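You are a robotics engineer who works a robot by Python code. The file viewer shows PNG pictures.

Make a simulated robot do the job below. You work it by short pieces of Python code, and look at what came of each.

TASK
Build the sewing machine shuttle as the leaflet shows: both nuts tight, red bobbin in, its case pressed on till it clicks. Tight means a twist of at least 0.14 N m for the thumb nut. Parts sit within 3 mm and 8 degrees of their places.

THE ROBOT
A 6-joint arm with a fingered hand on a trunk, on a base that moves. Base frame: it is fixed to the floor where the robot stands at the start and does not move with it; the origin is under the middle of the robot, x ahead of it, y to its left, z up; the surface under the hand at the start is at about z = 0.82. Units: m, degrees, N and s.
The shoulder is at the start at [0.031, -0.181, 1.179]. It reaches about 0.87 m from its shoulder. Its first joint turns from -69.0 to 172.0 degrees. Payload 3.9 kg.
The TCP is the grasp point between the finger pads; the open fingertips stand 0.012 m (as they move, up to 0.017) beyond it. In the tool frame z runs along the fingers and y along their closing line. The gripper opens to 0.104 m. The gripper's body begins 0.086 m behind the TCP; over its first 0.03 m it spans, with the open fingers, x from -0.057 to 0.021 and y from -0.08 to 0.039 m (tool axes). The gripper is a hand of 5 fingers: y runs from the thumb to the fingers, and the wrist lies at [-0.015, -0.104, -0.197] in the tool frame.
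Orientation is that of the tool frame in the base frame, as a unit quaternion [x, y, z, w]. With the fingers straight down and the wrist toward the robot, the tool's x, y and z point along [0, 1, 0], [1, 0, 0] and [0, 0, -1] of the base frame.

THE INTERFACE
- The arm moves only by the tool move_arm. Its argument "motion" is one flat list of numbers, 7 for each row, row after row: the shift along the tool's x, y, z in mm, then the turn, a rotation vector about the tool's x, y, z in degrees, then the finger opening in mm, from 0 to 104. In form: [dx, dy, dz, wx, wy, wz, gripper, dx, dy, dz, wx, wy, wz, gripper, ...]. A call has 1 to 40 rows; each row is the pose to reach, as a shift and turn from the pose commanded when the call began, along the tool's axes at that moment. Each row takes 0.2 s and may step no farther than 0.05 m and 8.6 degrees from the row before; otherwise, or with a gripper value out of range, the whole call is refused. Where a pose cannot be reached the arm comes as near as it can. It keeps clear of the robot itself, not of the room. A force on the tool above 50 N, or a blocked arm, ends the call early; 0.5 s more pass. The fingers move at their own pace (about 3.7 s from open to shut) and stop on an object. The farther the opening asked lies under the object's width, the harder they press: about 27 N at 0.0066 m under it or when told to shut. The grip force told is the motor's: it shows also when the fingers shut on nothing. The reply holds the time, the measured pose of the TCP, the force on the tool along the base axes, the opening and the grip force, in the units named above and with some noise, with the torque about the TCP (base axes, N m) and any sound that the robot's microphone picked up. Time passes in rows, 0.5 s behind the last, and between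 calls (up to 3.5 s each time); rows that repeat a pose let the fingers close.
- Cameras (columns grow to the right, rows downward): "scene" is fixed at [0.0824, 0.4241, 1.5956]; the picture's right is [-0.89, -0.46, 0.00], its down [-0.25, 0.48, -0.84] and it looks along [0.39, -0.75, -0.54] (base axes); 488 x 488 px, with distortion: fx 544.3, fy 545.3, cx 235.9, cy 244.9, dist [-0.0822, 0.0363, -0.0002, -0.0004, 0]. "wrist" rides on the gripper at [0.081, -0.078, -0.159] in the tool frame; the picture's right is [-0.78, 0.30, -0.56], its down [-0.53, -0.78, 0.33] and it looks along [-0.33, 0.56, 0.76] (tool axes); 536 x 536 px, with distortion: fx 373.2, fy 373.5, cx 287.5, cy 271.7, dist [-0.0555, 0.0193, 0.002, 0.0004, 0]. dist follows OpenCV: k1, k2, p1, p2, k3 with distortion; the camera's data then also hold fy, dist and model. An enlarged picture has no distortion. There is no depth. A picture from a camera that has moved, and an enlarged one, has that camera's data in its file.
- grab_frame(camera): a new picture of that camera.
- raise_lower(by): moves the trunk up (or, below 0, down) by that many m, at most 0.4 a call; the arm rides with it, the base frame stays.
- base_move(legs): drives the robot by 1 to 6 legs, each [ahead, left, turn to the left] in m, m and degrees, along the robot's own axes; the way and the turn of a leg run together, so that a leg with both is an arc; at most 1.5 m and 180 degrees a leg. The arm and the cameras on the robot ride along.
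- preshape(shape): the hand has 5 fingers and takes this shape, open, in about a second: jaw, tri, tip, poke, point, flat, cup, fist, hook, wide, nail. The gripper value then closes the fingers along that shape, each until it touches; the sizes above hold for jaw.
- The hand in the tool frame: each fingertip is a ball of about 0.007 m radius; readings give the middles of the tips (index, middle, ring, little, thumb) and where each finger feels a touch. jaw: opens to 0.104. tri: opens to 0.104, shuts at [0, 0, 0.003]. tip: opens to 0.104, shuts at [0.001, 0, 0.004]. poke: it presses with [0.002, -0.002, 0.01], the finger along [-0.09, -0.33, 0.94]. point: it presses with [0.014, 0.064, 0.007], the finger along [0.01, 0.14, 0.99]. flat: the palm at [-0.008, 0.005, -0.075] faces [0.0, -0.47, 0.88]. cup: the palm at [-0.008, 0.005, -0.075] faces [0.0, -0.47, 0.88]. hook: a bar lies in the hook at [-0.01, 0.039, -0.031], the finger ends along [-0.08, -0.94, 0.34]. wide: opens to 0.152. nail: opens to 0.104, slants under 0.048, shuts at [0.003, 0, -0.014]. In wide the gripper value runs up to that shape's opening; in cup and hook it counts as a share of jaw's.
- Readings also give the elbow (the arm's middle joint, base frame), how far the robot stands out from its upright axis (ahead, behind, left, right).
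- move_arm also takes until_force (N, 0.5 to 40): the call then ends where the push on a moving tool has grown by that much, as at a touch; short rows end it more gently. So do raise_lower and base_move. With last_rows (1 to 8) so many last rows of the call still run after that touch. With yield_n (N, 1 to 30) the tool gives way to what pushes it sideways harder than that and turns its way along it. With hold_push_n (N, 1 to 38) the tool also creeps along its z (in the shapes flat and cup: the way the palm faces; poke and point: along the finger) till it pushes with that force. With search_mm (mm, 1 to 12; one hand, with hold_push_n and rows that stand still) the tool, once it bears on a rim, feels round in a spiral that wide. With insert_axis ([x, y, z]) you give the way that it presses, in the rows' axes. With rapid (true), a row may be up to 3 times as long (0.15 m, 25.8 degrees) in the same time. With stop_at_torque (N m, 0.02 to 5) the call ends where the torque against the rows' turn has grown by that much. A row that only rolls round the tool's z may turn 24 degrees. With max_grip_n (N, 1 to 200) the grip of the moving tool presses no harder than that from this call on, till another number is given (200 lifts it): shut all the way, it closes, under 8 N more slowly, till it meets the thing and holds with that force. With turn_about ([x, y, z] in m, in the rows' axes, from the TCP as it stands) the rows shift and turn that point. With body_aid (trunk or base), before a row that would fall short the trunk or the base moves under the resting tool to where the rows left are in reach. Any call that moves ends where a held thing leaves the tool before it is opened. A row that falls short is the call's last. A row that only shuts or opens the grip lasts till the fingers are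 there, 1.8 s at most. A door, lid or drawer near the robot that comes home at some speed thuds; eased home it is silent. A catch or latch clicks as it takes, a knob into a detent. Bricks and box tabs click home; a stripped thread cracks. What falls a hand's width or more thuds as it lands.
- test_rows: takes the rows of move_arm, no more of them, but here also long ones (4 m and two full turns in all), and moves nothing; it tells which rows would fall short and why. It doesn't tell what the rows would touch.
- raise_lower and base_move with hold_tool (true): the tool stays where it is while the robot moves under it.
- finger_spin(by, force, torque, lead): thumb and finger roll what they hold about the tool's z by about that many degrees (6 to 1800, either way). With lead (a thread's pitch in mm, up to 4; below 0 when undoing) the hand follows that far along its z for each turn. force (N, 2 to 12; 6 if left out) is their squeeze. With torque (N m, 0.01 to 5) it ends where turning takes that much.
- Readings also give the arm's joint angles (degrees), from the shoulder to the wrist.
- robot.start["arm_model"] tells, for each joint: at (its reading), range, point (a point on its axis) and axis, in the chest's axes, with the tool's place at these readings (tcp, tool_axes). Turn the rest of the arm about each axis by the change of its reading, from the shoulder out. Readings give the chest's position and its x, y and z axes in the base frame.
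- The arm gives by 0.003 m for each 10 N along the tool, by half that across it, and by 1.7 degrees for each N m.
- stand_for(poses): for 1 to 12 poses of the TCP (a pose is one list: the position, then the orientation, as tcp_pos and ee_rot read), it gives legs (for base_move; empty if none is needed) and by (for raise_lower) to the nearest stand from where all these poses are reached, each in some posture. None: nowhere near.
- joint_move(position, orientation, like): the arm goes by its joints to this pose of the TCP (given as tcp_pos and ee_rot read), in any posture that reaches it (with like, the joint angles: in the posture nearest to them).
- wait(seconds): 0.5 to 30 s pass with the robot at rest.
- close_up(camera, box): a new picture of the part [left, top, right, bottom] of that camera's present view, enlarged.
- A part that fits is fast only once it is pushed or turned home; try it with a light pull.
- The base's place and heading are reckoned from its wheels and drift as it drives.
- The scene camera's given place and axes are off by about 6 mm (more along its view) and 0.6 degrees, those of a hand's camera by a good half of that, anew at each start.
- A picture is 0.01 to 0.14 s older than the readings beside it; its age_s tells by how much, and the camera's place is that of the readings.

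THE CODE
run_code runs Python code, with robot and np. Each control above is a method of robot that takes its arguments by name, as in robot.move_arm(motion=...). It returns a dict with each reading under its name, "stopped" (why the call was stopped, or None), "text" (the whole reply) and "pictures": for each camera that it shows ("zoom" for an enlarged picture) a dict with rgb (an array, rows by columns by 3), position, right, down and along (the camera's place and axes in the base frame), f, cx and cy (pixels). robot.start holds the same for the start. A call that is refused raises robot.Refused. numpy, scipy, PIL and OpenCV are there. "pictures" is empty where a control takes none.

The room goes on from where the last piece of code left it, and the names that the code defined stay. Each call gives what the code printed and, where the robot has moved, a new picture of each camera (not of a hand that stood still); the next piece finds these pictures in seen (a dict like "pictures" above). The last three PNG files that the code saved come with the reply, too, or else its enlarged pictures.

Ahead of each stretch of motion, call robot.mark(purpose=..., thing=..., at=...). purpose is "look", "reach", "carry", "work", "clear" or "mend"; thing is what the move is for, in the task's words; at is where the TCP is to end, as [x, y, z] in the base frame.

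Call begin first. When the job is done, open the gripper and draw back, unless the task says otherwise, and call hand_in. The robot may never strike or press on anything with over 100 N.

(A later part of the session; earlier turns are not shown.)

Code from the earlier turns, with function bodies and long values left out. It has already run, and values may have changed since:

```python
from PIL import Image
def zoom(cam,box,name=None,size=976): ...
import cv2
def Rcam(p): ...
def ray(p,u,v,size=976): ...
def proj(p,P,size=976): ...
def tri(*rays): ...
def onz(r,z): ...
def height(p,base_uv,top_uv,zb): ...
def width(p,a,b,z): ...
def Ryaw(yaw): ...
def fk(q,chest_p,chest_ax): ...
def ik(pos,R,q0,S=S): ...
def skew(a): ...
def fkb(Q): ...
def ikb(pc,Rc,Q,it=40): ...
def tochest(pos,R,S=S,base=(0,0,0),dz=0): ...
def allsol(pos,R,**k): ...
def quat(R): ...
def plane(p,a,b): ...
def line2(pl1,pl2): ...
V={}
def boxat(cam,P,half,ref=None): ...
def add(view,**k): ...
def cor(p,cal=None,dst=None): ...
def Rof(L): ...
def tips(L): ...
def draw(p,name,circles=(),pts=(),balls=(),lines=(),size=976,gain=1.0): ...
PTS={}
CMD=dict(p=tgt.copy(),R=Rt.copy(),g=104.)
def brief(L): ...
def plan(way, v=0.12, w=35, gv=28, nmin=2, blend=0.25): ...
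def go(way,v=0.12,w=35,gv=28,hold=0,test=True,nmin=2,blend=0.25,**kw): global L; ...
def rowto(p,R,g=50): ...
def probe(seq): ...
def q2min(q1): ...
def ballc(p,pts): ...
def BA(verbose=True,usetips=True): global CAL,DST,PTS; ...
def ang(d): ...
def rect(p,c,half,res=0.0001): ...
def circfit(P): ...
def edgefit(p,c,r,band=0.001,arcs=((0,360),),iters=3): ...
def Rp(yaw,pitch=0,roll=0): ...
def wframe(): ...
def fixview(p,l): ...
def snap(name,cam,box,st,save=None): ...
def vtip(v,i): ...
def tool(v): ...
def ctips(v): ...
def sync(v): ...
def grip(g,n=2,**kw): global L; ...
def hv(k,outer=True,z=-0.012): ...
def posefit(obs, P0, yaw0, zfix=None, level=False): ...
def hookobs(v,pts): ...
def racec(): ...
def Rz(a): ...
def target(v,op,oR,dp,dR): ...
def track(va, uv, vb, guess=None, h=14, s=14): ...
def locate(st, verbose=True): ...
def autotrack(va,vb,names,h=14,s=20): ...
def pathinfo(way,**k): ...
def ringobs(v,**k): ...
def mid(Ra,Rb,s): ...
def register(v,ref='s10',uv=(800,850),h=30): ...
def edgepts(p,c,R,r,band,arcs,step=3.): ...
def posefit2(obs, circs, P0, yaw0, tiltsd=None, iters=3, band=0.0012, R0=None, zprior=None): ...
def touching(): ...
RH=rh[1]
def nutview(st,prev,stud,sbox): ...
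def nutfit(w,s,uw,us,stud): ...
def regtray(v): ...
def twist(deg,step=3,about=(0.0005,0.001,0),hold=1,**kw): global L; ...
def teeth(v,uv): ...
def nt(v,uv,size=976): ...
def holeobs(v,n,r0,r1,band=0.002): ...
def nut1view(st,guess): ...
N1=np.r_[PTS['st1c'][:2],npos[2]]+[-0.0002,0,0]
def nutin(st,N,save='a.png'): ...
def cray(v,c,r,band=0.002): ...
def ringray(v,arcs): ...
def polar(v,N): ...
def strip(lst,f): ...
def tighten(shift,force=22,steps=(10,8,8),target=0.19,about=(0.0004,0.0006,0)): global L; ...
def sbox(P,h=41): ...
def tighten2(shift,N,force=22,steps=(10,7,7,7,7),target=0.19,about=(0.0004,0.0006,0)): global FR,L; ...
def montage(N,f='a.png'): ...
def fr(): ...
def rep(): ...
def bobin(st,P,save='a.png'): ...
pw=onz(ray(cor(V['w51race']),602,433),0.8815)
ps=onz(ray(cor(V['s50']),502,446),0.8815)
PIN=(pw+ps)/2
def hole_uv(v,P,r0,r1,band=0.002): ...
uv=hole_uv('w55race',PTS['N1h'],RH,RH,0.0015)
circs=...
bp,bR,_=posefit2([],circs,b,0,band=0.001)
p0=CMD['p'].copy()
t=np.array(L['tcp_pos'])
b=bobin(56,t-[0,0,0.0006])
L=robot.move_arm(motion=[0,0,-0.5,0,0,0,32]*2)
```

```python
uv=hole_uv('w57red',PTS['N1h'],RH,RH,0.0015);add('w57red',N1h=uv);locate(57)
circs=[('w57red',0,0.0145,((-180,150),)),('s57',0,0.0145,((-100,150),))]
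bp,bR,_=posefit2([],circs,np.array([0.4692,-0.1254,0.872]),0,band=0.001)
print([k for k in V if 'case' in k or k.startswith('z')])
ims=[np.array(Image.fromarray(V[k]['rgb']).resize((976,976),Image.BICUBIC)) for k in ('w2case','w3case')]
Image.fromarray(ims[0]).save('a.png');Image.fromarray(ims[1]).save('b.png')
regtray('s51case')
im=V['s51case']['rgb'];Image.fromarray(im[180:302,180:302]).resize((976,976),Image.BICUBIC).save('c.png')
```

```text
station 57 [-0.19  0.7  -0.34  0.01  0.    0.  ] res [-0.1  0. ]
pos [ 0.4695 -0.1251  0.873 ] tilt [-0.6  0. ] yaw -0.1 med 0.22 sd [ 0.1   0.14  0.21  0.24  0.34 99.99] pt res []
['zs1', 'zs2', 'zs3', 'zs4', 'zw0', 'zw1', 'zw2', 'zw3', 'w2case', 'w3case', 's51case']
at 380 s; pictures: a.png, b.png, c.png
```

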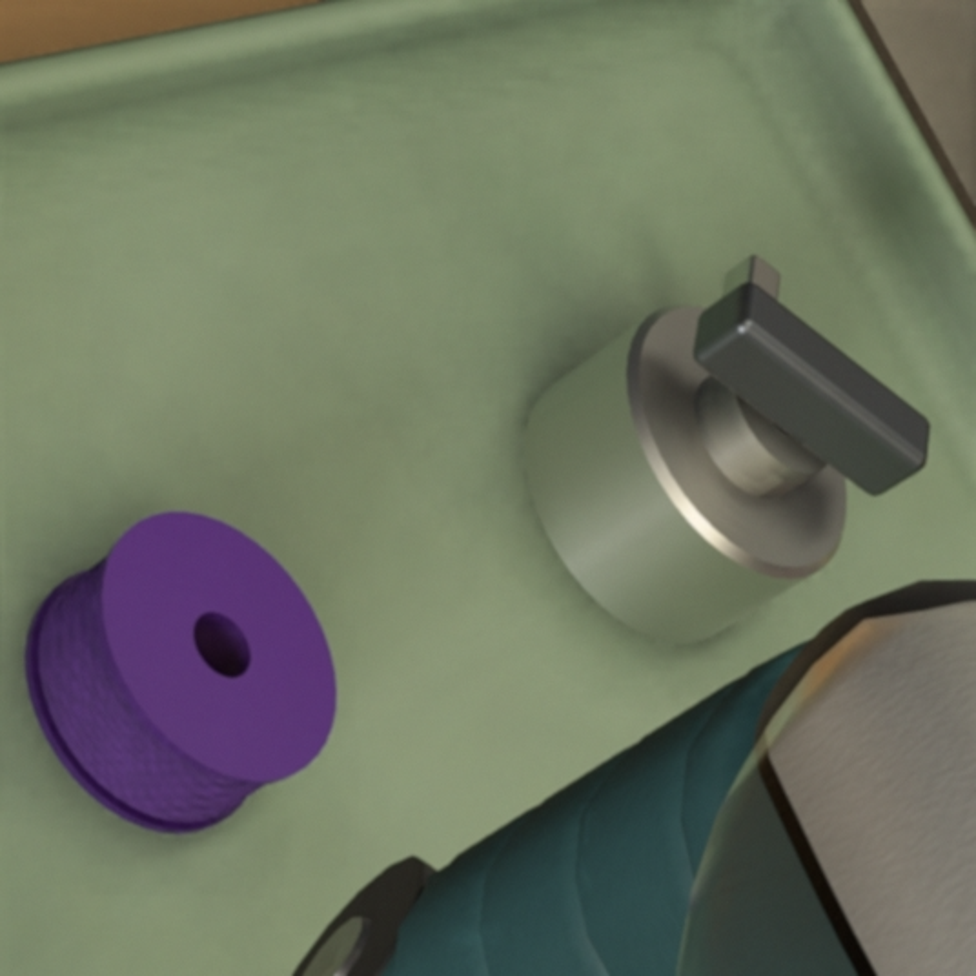

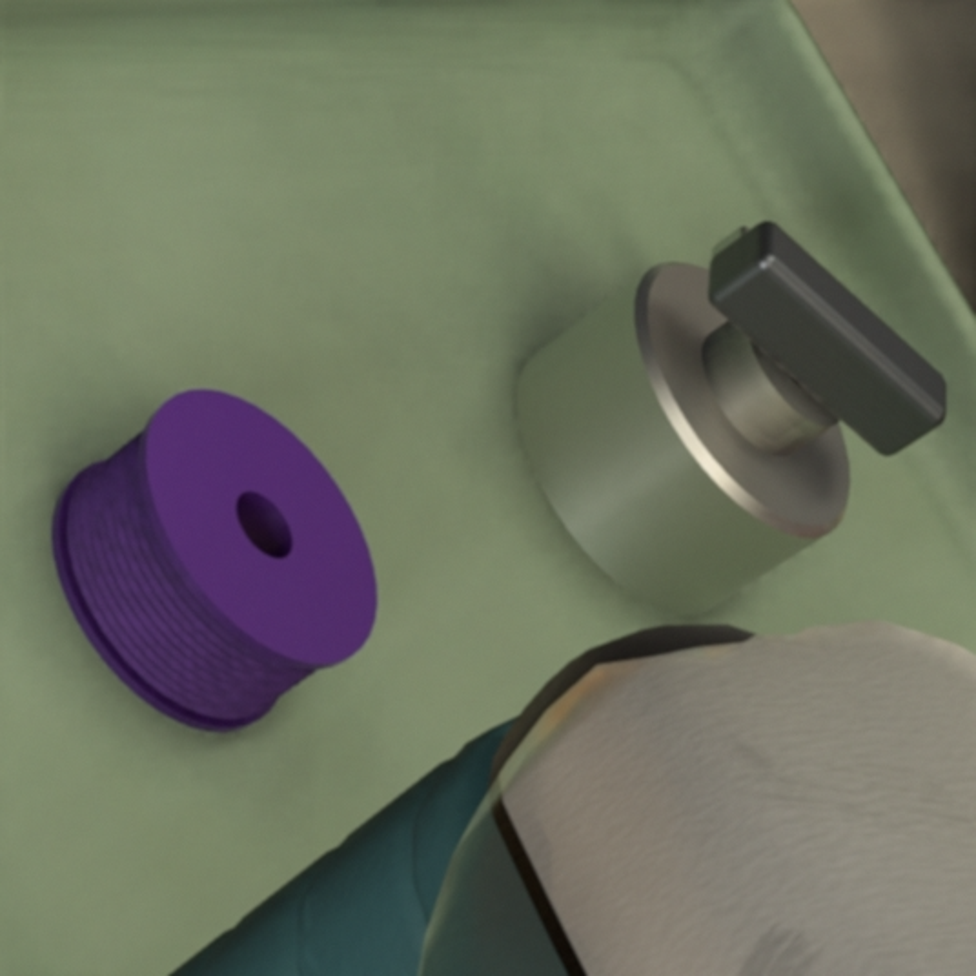

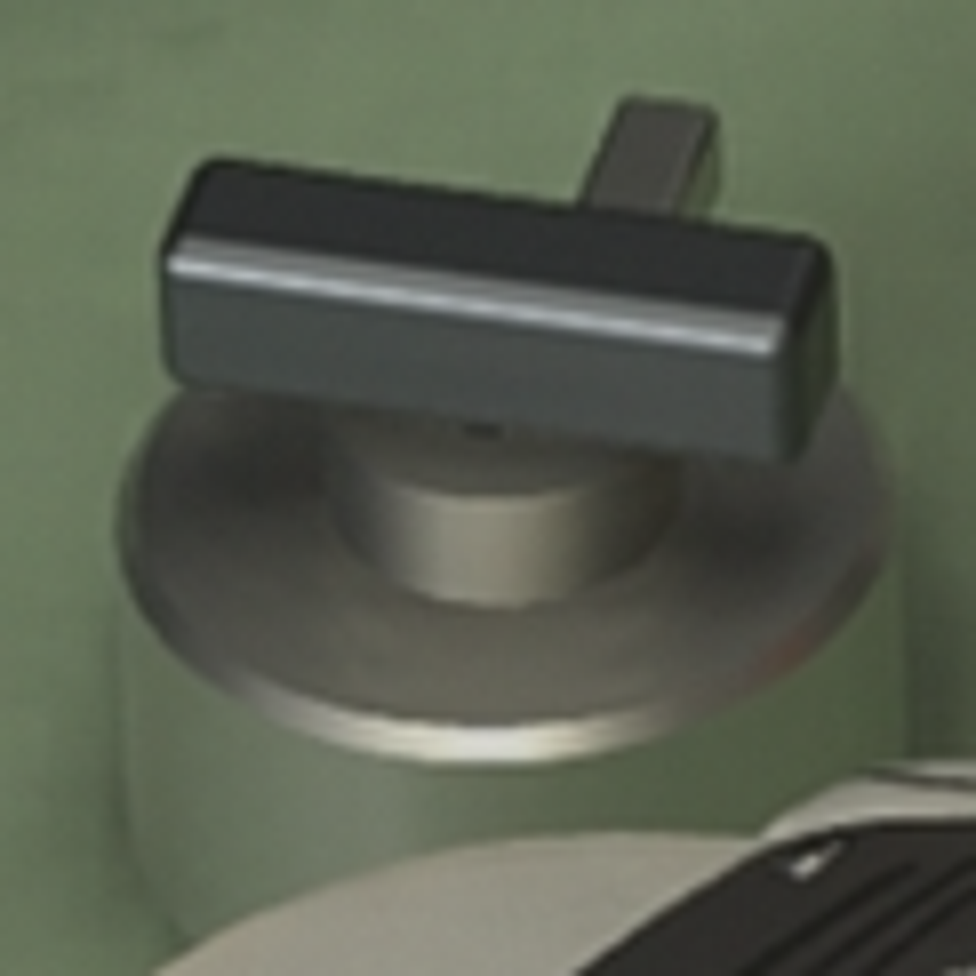

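```python
cr=lambda u,v:((180+(u+.5)/8)*2-.5,(180+(v+.5)/8)*2-.5)
P_={'tnl':[cr(178,255),(743,329),(765,263)],'bnl':[cr(172,383),(697,357),(712,300)],'bnr':[cr(793,462),(876,495),(888,455)],'tnr':[cr(785,340),(920,460),(938,416)],'tfl':[cr(212,157),(751,283),(767,221)],'tfr':[cr(825,238),(929,423),(945,385)],'fl':[cr(626,97),(755,257)],'fr':[cr(714,105),(779,277)]}
C_={}
for n,u in P_.items():
    C_[n],e=tri(*[ray(cor(V[v]),*uv) for v,uv in zip(('s51case','w2case','w3case'),u)]);print(n,C_[n],e)
print('bar dir',ang(C_['tnl']-C_['tnr']),ang(C_['bnl']-C_['bnr']),ang(C_['tfl']-C_['tfr']))
c0=(C_['tnl']+C_['tnr']+C_['tfl']+C_['tfr'])/4;print(c0,ang((C_['fl']+C_['fr'])/2-c0),np.linalg.norm(((C_['fl']+C_['fr'])/2-c0)[:2]))
CM=dict(r=0.0175,h=0.0185,rn=0.0078,hn=0.0245,bl=0.015,bw=0.004,hb=0.0325,fr=0.029,fw=0.0024,fz=0.0185)
def drawcase(v,f,p,R,balls=(),gain=1.2):
    m=CM;q=cor(V[v]);im=np.array(Image.fromarray(V[v]['rgb']).resize((976,976),Image.BICUBIC));im=np.clip(im*gain,0,255).astype('u1')
    th=np.linspace(0,2*np.pi,60,endpoint=False)
    for r,z in ((m['r'],0),(m['r'],m['h']-0.001),(m['rn'],m['h']),(m['rn'],m['hn'])):
        for u,w in proj(q,p+np.c_[r*np.cos(th),r*np.sin(th),z+0*th]@R.T): cv2.circle(im,(int(u*8),int(w*8)),8,(0,255,255),-1,cv2.LINE_AA,3)
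    def poly(X): cv2.polylines(im,[(proj(q,p+np.array(X)@R.T)*8).astype('i4')],True,(255,255,0),1,cv2.LINE_AA,3)
    for z in (m['hn'],m['hb']): poly([[a*m['bw'],b*m['bl'],z] for a,b in ((1,1),(1,-1),(-1,-1),(-1,1))])
    poly([[m['r'],m['fw'],m['fz']],[m['fr'],m['fw'],m['fz']],[m['fr'],-m['fw'],m['fz']],[m['r'],-m['fw'],m['fz']]])
    Image.fromarray(im).save(f)
CP=np.r_[c0[:2],0.8282];CY=ang((C_['fl']+C_['fr'])/2-c0)
drawcase('w2case','a.png',CP,Rz(CY));drawcase('s51case','b.png',CP,Rz(CY))
```

```text
tnl [ 0.5711 -0.3463  0.8587] [np.float64(0.41), np.float64(0.29), np.float64(0.12)]
bnl [ 0.5714 -0.3457  0.8521] [np.float64(0.06), np.float64(0.11), np.float64(0.17)]
bnr [ 0.5438 -0.3534  0.852 ] [np.float64(0.18), np.float64(0.1), np.float64(0.09)]
tnr [ 0.5443 -0.354   0.8586] [np.float64(0.02), np.float64(0.07), np.float64(0.08)]
tfl [ 0.5731 -0.3527  0.859 ] [np.float64(0.36), np.float64(0.21), np.float64(0.18)]
tfr [ 0.5454 -0.3597  0.8593] [np.float64(0.54), np.float64(0.21), np.float64(0.49)]
fl [ 0.5679 -0.3798  0.8451] [np.float64(0.35), np.float64(0.35)]
fr [ 0.5639 -0.381   0.8451] [np.float64(0.47), np.float64(0.47)]
bar dir 16.015952550272946 15.555371733503836 14.147208893000615
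[ 0.5584 -0.3532  0.8589] -74.75206557802962 0.02824249278864491
at 380 s; pictures: a.png, b.png
```

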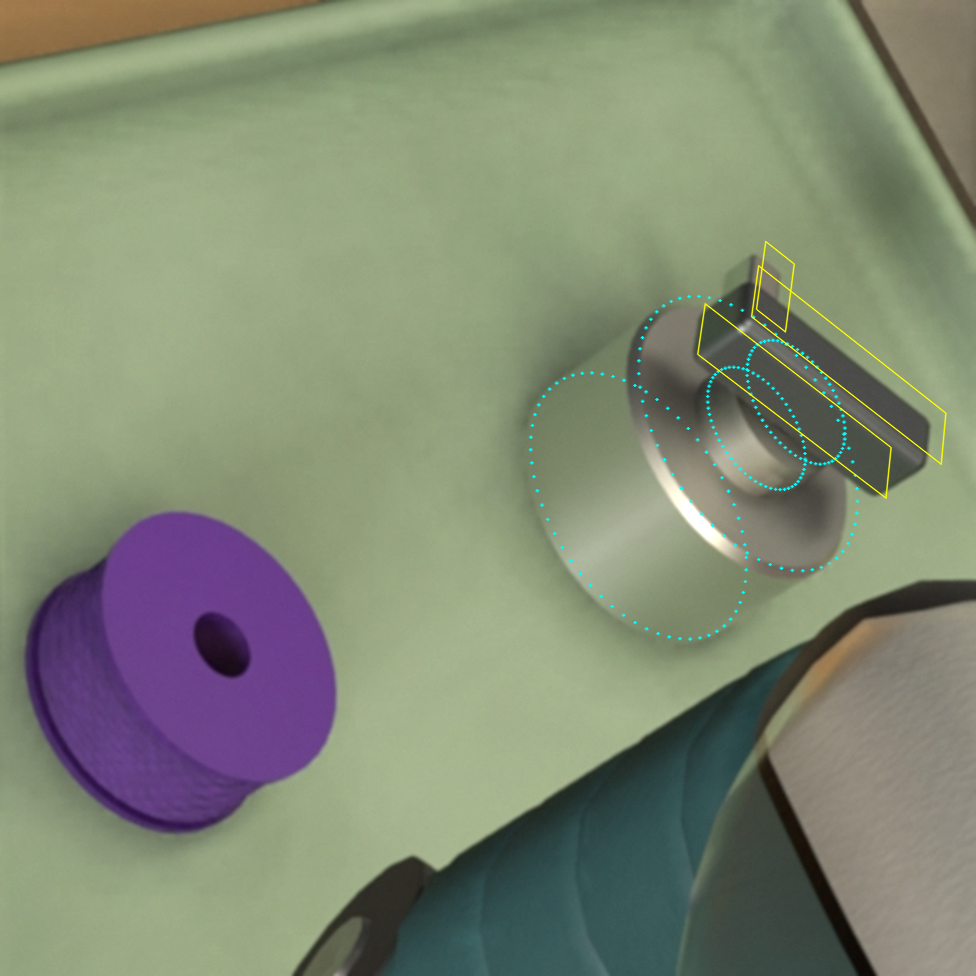

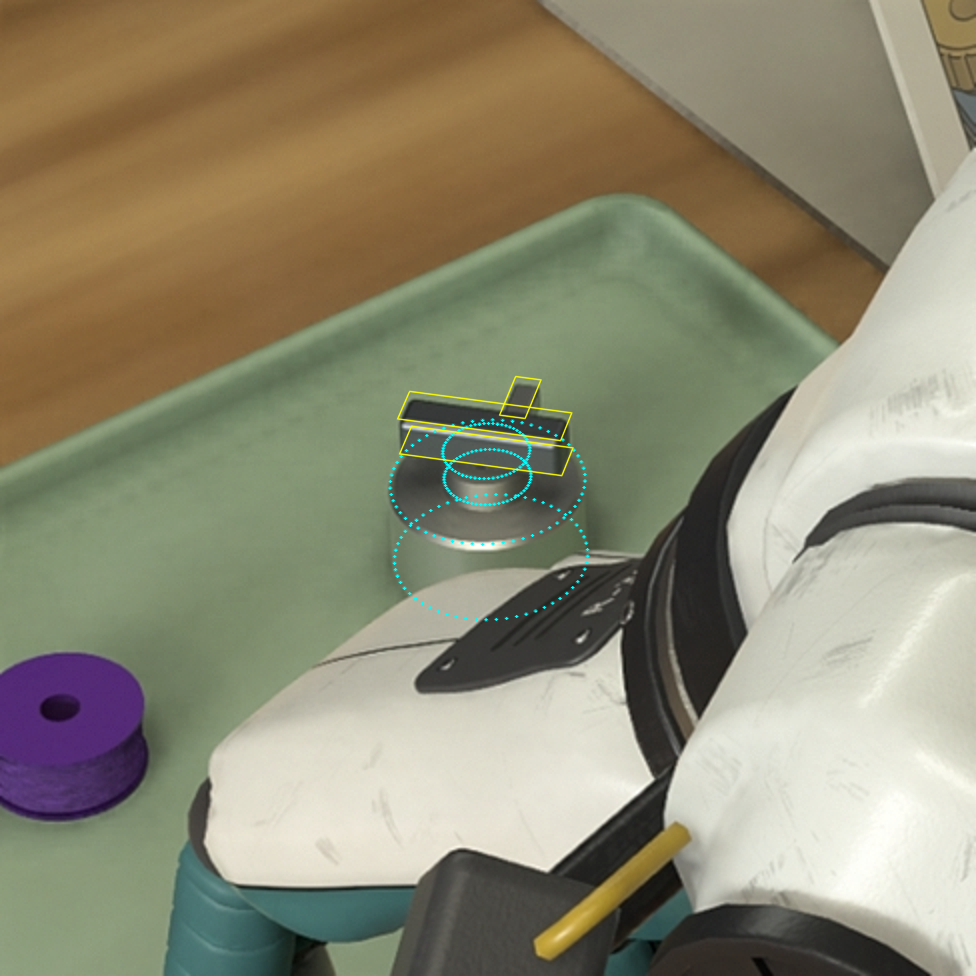

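```python
CM.update(h=0.017,hn=0.023,hb=0.031,fz=0.017)
RC=np.array([0.4686,-0.1259,0.875])
a=onz(ray(cor(V['w51race']),715,262),0.875);b_=onz(ray(cor(V['w51race']),755.5,310),0.875);print(a,b_,ang((a+b_)/2-RC),np.linalg.norm(a-b_),ang((a+b_)/2-pw))
a2=onz(ray(cor(V['s50']),388,361),0.875);b2=onz(ray(cor(V['s50']),428,343),0.875);print(a2,b2,ang((a2+b2)/2-np.array([0.469,-0.126,0.875])),np.linalg.norm(a2-b2),ang((a2+b2)/2-ps))
sync('w57red');CMD['g']=32
for y in (-24,-27,-30):
    for z in (0.925,0.905,0.889):
        print(y,z,end=' ');go([(np.r_[PIN[:2],z],y,32)],test='only')
```

```text
[ 0.4979 -0.1372  0.875 ] [ 0.4944 -0.1434  0.875 ] -27.645798596879274 0.0071184222092934265 -29.019386808131877
[ 0.4983 -0.1372  0.875 ] [ 0.4948 -0.1433  0.875 ] -27.376199764919612 0.007011143807379737 -28.76788307210545
-24 0.925 TEST every row is in reach
fingertips at the last pose, as now bent (base frame): [[0.493, -0.126, 0.922], [0.486, -0.143, 0.922], [0.453, -0.145, 0.983], [0.446, -0.154, 0.989], [0.447, -0.115, 0.923]]
-24 0.905 TEST every row is in reach
fingertips at the last pose, as now bent (base frame): [[0.494, -0.127, 0.902], [0.486, -0.143, 0.902], [0.453, -0.146, 0.963], [0.446, -0.154, 0.969], [0.447, -0.116, 0.903]]
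-24 0.889 TEST every row is in reach
fingertips at the last pose, as now bent (base frame): [[0.494, -0.127, 0.886], [0.486, -0.143, 0.886], [0.453, -0.146, 0.947], [0.446, -0.154, 0.953], [0.447, -0.116, 0.887]]
-27 0.925 TEST every row is in reach
fingertips at the last pose, as now bent (base frame): [[0.493, -0.128, 0.922], [0.485, -0.144, 0.922], [0.452, -0.145, 0.983], [0.444, -0.153, 0.989], [0.447, -0.114, 0.923]]
-27 0.905 TEST every row is in reach
fingertips at the last pose, as now bent (base frame): [[0.493, -0.128, 0.902], [0.485, -0.144, 0.902], [0.452, -0.145, 0.963], [0.444, -0.153, 0.969], [0.447, -0.114, 0.903]]
-27 0.889 TEST every row is in reach
fingertips at the last pose, as now bent (base frame): [[0.493, -0.128, 0.886], [0.485, -0.144, 0.886], [0.452, -0.145, 0.947], [0.444, -0.153, 0.953], [0.447, -0.115, 0.887]]
-30 0.925 TEST every row is in reach
fingertips at the last pose, as now bent (base frame): [[0.493, -0.129, 0.922], [0.484, -0.145, 0.922], [0.451, -0.144, 0.983], [0.443, -0.152, 0.989], [0.448, -0.113, 0.923]]
-30 0.905 TEST every row is in reach
fingertips at the last pose, as now bent (base frame): [[0.493, -0.129, 0.902], [0.484, -0.145, 0.902], [0.451, -0.144, 0.963], [0.443, -0.152, 0.969], [0.448, -0.113, 0.903]]
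-30 0.889 TEST every row is in reach
fingertips at the last pose, as now bent (base frame): [[0.493, -0.129, 0.886], [0.484, -0.145, 0.886], [0.451, -0.144, 0.947], [0.443, -0.152, 0.953], [0.448, -0.113, 0.887]]
at 380 s; pictures: scene, wrist
```

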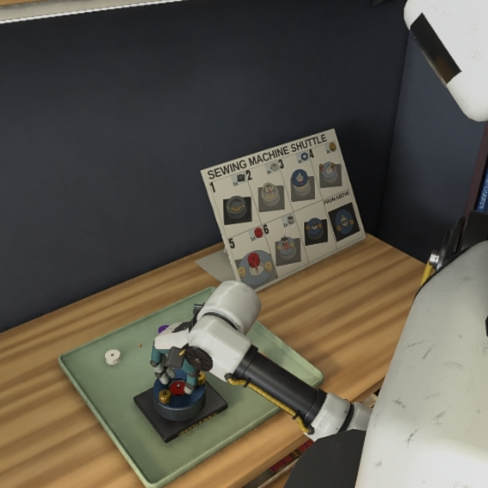

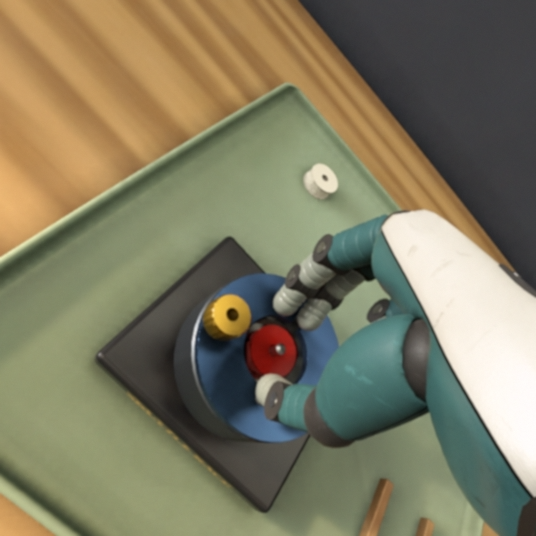

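```python
CP=np.array([0.5587,-0.3530,0.8282]);R=Ryaw(-74.8)
pC=np.r_[CP[:2],0.861]-R@np.array([0,0.0005,0])
robot.mark(purpose='reach',thing='bobbin case',at=pC.round(4).tolist())
p0=CMD['p'].copy()
r=go([(p0+[0,0,0.024],None,32,0.06),(p0+[0.025,-0.05,0.027],-20,30,0.12),(pC+[0,0,0.035],R,22,0.14),(pC+[0,0,0.011],R,22,0.05)],w=40)
if r:
    snap('w58case','wrist',[205,275,345,415],58,'a.png')
    snap('s58case','scene',[160,270,242,352],58,'b.png');regtray('s58case');print(L['fingertips'])
```

```text
tcp [0.5588, -0.3525, 0.8743] yaw -74.6 tilt [ 0.2 -0.1] | cmd [ 0.5586 -0.3525  0.872 ] | tips [0.0097, 0.0178, 0.0043] [0.0, -0.0188, 0.0033]
    t: 384.6 | wrist_force: [0.3, 0.3, 1.0] | torque: [-0.01, 0.03, 0.01] | grip_width: 0.0221 | gripper_force: 0.1 | joint angles: [29.9, 20.0, 0.0, 60.9, -17.0, -76.6, 68.8] | joints allow a turn about the tool's z of: [40.0, -110.0]
[[0.0097, 0.0178, 0.0043], [-0.0084, 0.0183, 0.0035], [-0.0253, -0.0073, -0.0563], [-0.0362, -0.009, -0.0626], [0.0, -0.0188, 0.0033]]
at 385 s; pictures: scene, wrist, a.png, b.png
```

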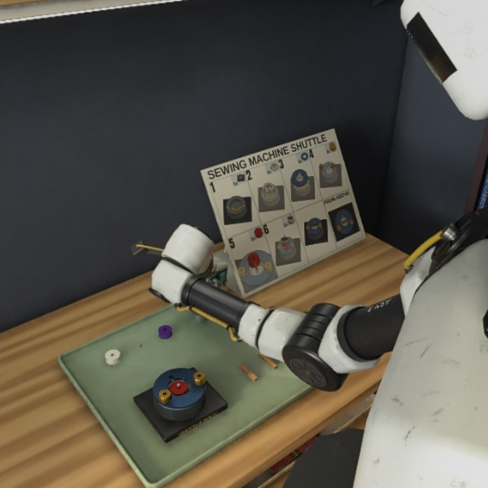

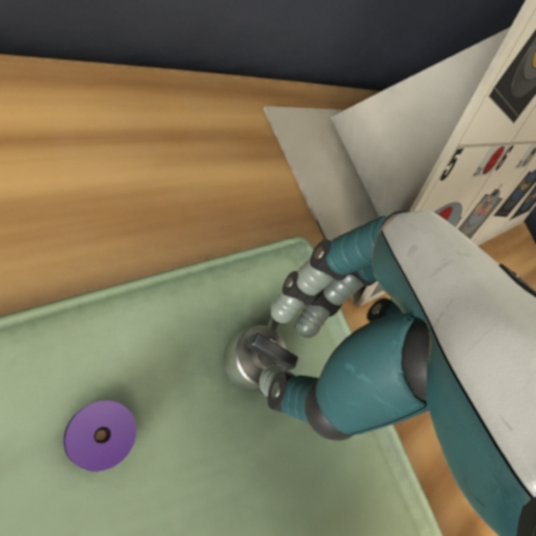

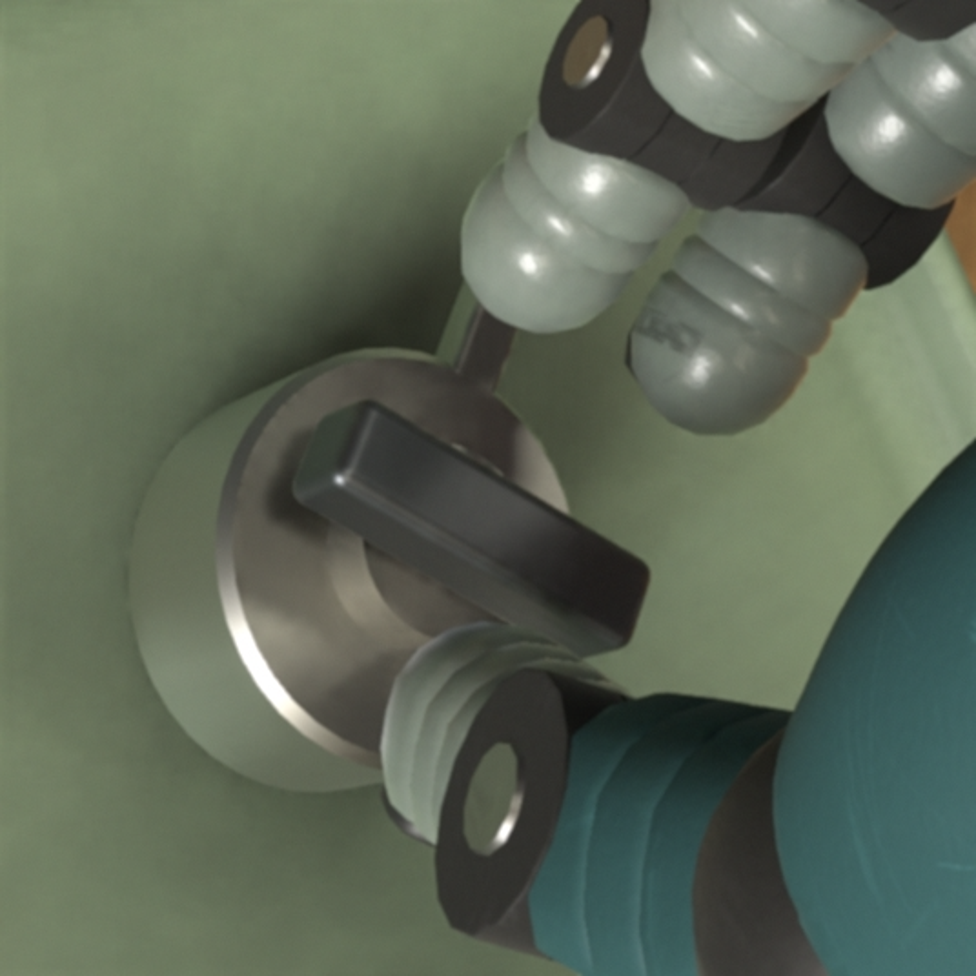

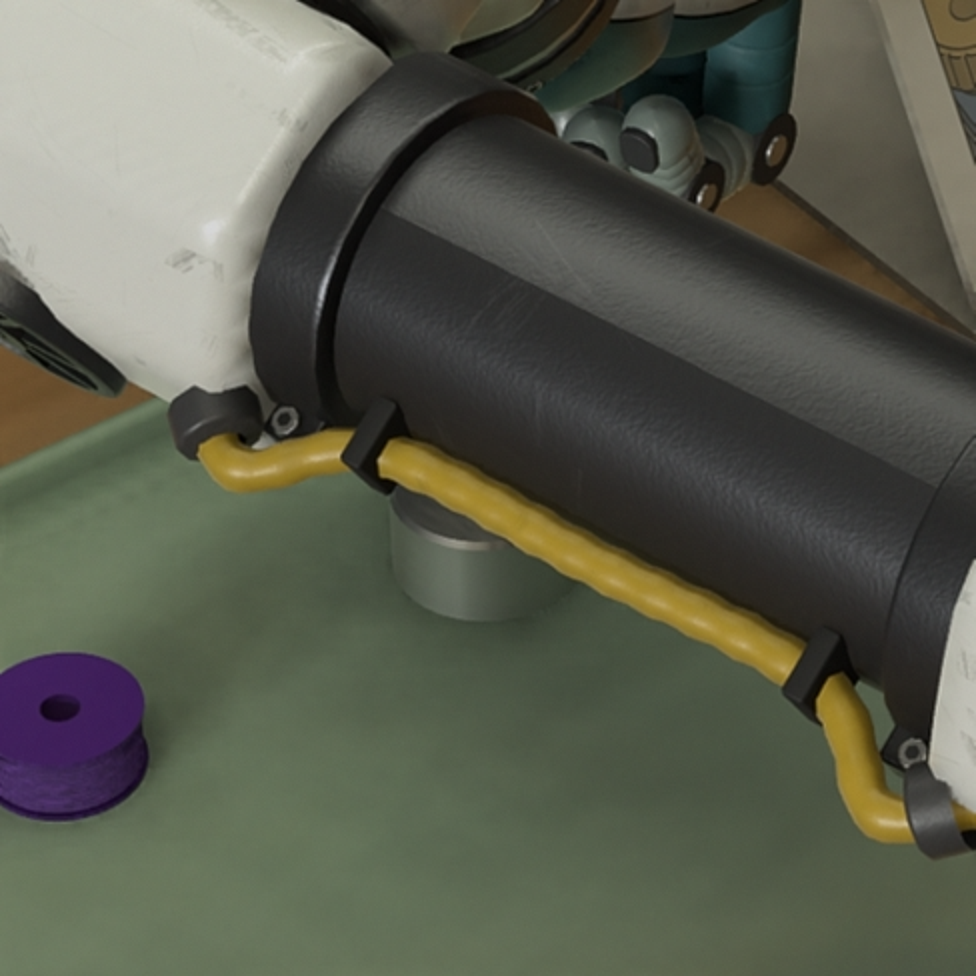

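```python
snap('s58','scene',[135,345,220,430],58,'c.png');regtray('s58')
snap('w58p','wrist',[45,380,155,490],58,None);holeobs('w58p','purple',0.0145,0.0035,0.003)
for n in C_: PTS['c'+n]=C_[n]
add('w58case',ctnl=(341,480),cbnl=(295,494),ctfl=(370,402),ctfr=(648,570),ctnr=(627,643))
locate(58)
t,Rt=tool('w58case');print(t)
print(edgefit(V['w58case'],CP+[0,0,0.016],0.0175,0.0006,arcs=((0,100),)),edgefit(V['w58case'],CP,0.0175,0.001,arcs=((-30,10),(50,100))),edgefit(V['w58p'],PTS['purple'],0.0145,0.001,arcs=((120,330),)))
drawcase('w58case','a.png',CP,Rz(-74.8))
draw(V['w58case'],'b.png',balls=list(zip(ctips('w58case')[[0,1,4]],(0.0068,0.0068,0.0078))))
```

```text
purple [ 0.5956 -0.2712  0.8408] 0.00352
station 58 [ 1.02  0.08  0.85  0.02 -0.    0.09] res [ 0.1  0.7  0.3 -1.4 -0.1  2.6  0.5 -1.   1.7  2.4 -6.1 -7.3]
[ 0.5595 -0.3518  0.8746]
(array([ 0.5585, -0.3529,  0.8442]), np.float64(0.01759), 0.008, 33) (array([ 0.5586, -0.3528,  0.8282]), np.float64(0.01768), 0.009, 31) (array([ 0.5966, -0.2712,  0.8408]), np.float64(0.01453), 0.004, 70)
at 385 s; pictures: c.png, a.png, b.png
```

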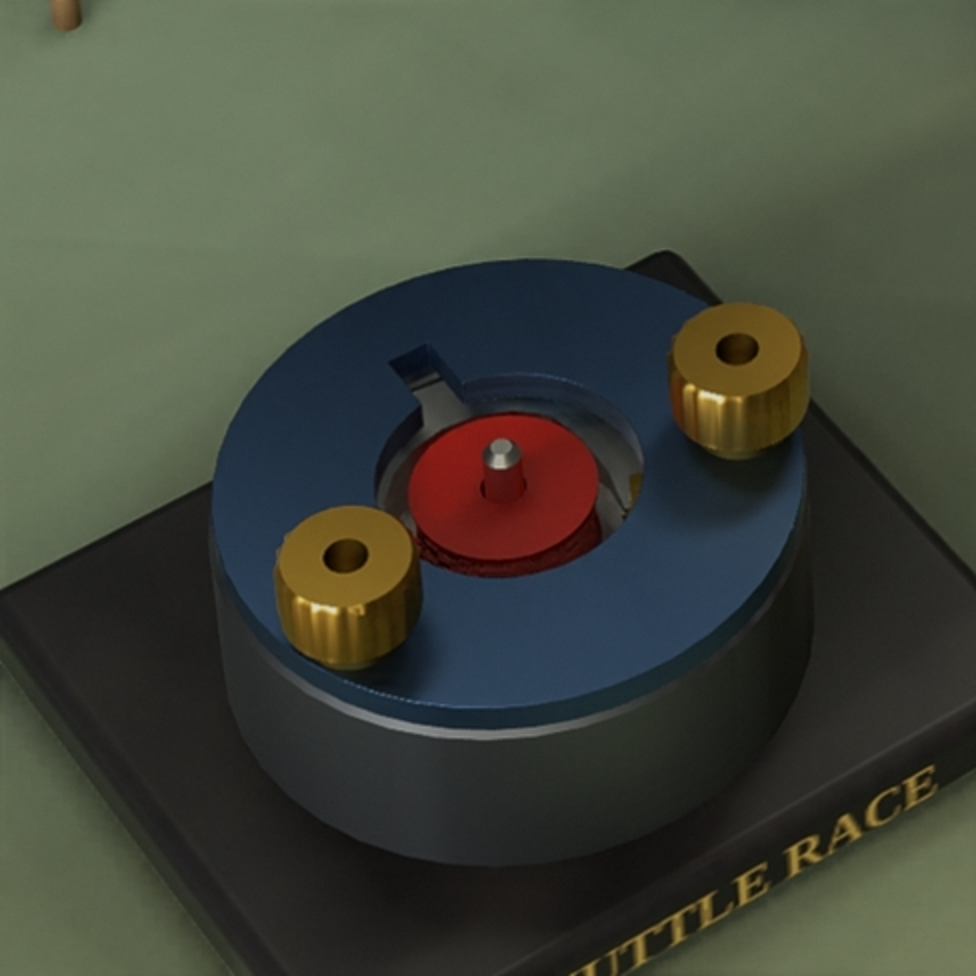

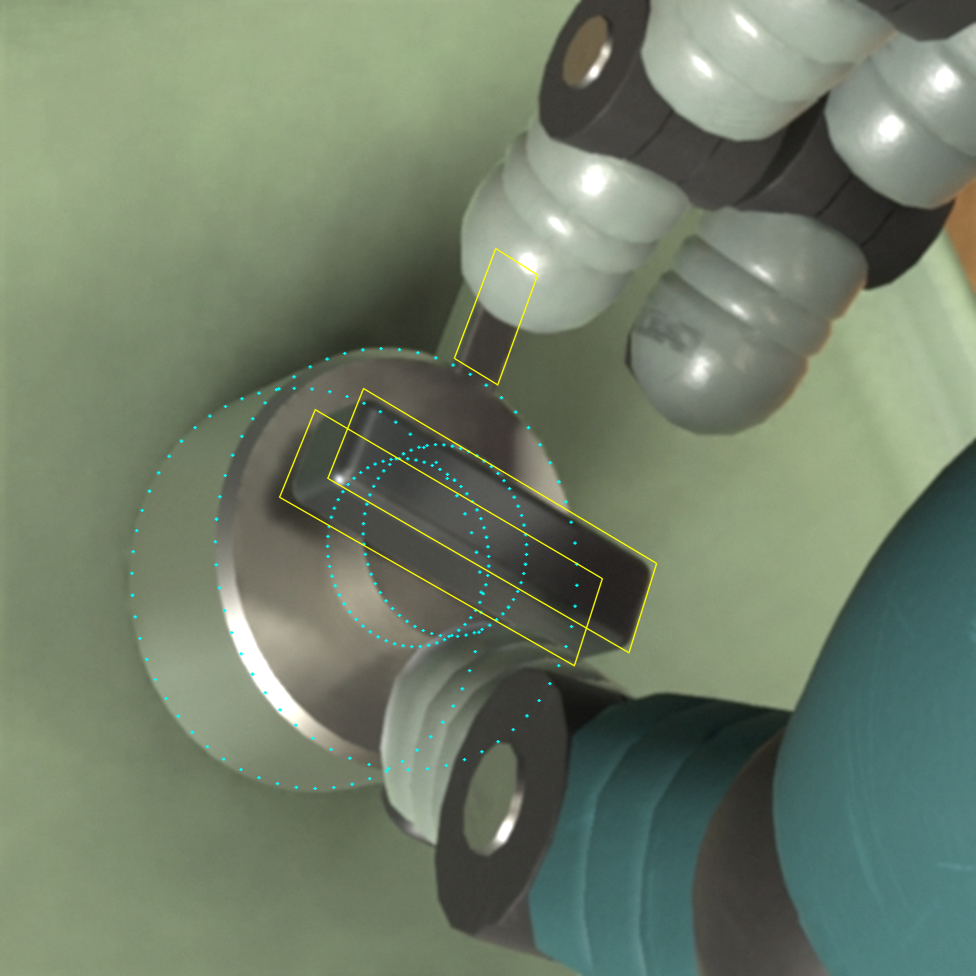

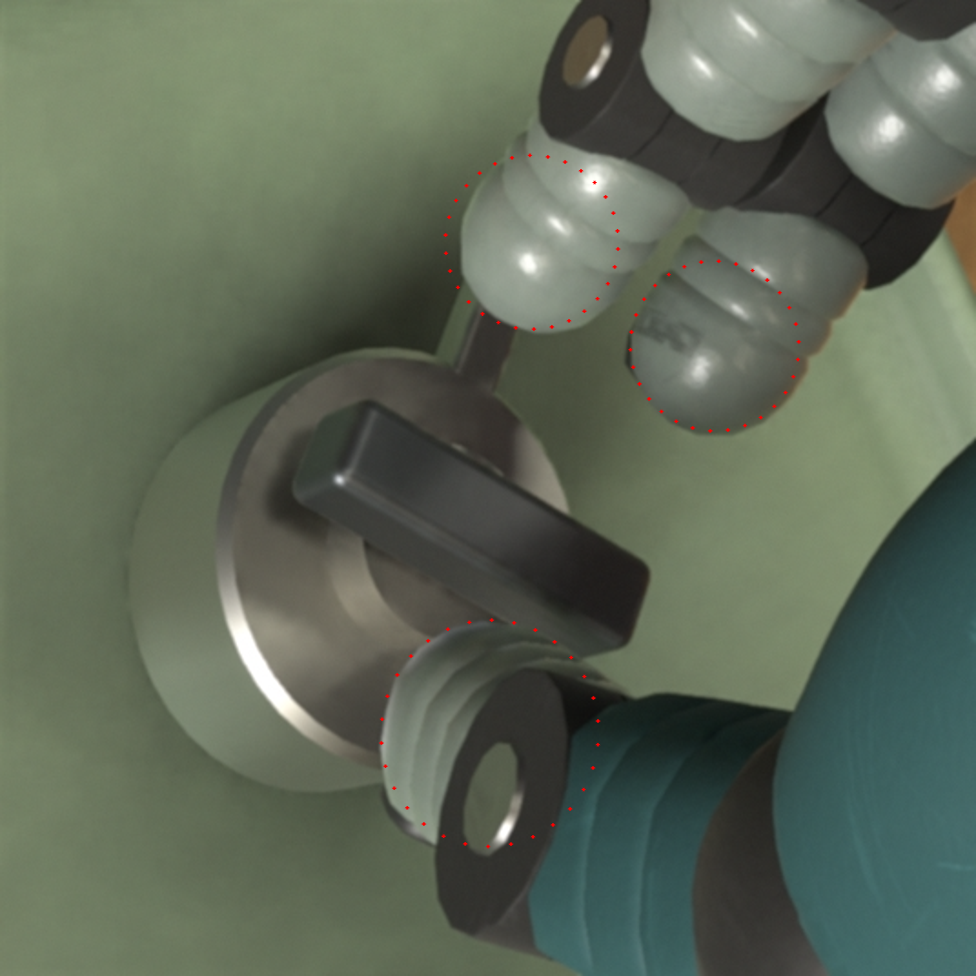

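```python
CP=np.array([0.5585,-0.3529,0.8282]);CM['r']=0.0176
sync('w58case');CMD['g']=22
R=Ryaw(-74.8)
pC=np.r_[CP[:2],0.8608]-R@np.array([0,0.0003,0])
go([(pC,R,17)],v=0.025,until_force=2.5)
def caseloc(st,prev):
    v='w%dcase'%st;snap(v,'wrist',[205,275,345,415],st,None)
    snap('w%dp'%st,'wrist',[45,380,155,490],st,None);holeobs('w%dp'%st,'purple',0.0145,0.0035,0.003)
    autotrack(prev,v,['ctnl','cbnl','ctfl'],h=7,s=10)
    t,Rt=tool(v);print('tool',t,'bar top centre in tool',((CP+[0,0,0.031]-t)@Rt*1000).round(1),'tips z over neck',((ctips(v)[[0,1,4],2]-0.8512)*1000).round(1))
    drawcase(v,'a.png',CP,Rz(-74.8))
caseloc(59,'w58case')
```

```text
tcp [0.5567, -0.352, 0.8597] yaw -75.2 tilt [ 0.1 -0.1] | cmd [ 0.5584 -0.3526  0.8608] | tips [0.0095, 0.0159, 0.0043] [0.0, -0.0159, 0.0029]
    t: 386.1 | wrist_force: [-0.2, -0.2, -0.4] | torque: [-0.01, -0.01, 0.03] | grip_width: 0.0164 | gripper_force: 0.1 | joint angles: [30.1, 19.5, 0.0, 57.9, -17.8, -74.5, 70.2] | joints allow a turn about the tool's z of: [30.0, -110.0]
purple [ 0.5956 -0.2715  0.8408] 0.00352
lost ctfl 0.62
station 59 [1.03 0.4  0.81 0.02 0.   0.05] res [ 0.1  0.3  0.6 -2.4 -0.9  1.3]
tool [ 0.5588 -0.3521  0.8607] bar top centre in tool [-0.5  0.7  1.5] tips z over neck [5.2 5.7 6.6]
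at 386 s; pictures: scene, wrist, a.png
```

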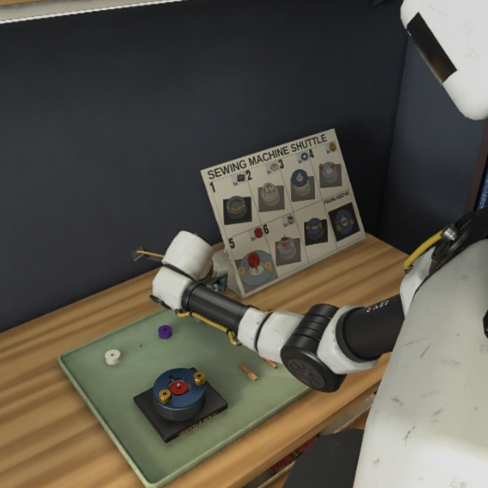

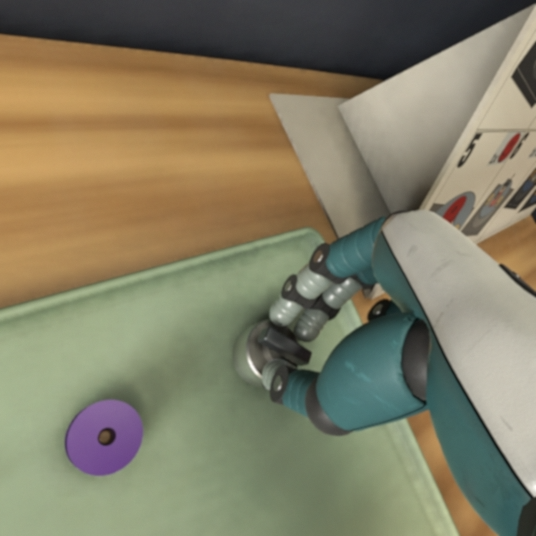

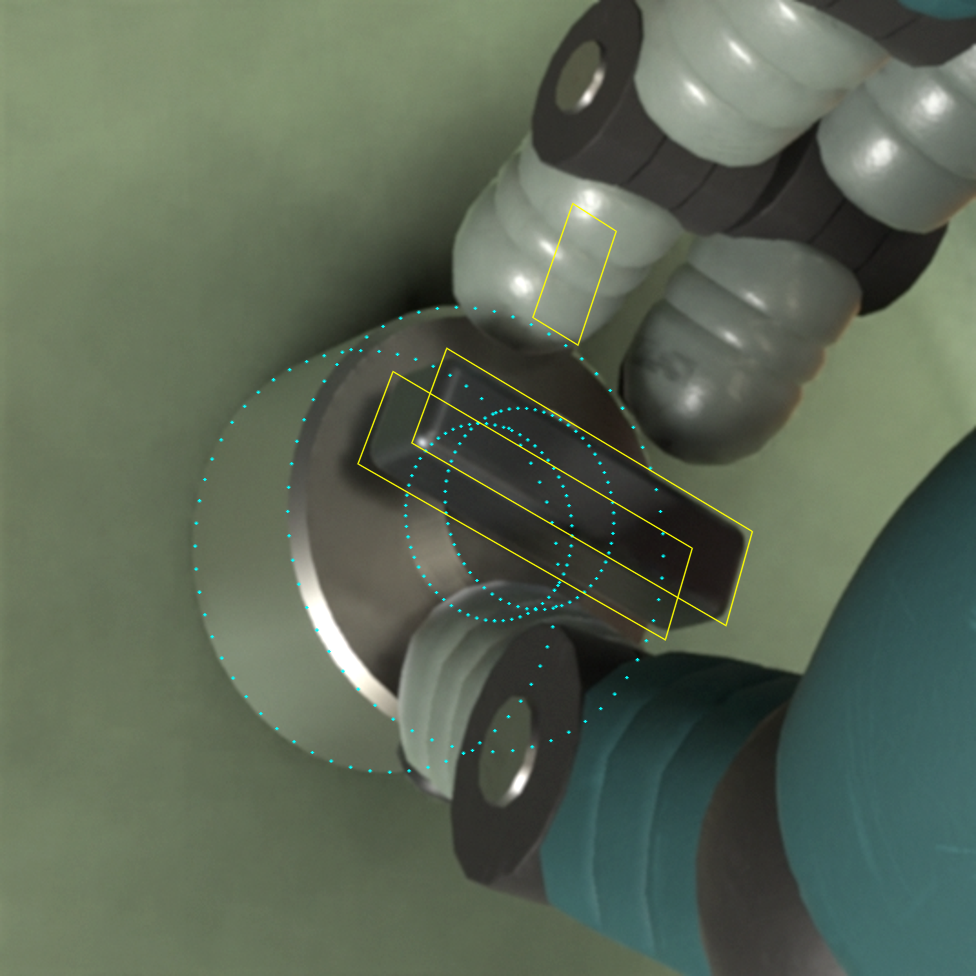

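```python
sync('w59case')
grip(0,3,max_grip_n=7)
print(L['fingertips'])
snap('w60case','wrist',[205,275,345,415],60,'b.png')
snap('w60p','wrist',[45,380,155,490],60,None);holeobs('w60p','purple',0.0145,0.0035,0.003);locate(60)
drawcase('w60case','a.png',CP,Rz(-74.8))
```

```text
tcp [0.5567, -0.3519, 0.8597] yaw -75.1 tilt [0.2 0. ] | cmd [ 0.5588 -0.3521  0.8607] | tips [0.0093, 0.0088, 0.0036] [-0.0001, -0.0101, 0.002]
    t: 387.8 | wrist_force: [0.1, -0.1, -0.1] | mean force: [0.15, 0.08, 0.31] | torque: [0.0, 0.05, -0.01] | grip_width: 0.0066 | gripper_force: 6.4 | touch: [[0.0087, 0.0041, 0.0033], [-0.0081, 0.0037, 0.0026], -, -, [-0.0003, -0.0046, 0.0038]] | joint angles: [30.1, 19.5, 0.0, 58.0, -17.8, -74.5, 70.2] | joints allow a turn about the tool's z of: [30.0, -110.0]
[[0.0093, 0.0088, 0.0036], [-0.008, 0.0091, 0.0027], [-0.025, -0.0076, -0.062], [-0.0361, -0.0068, -0.0683], [-0.0001, -0.0101, 0.002]]
purple [ 0.5956 -0.2715  0.8408] 0.00352
station 60 [ 0.92  0.31 -0.15  0.   -0.01  0.  ] res [-0. -0.]
at 388 s; pictures: scene, wrist, b.png, a.png
```

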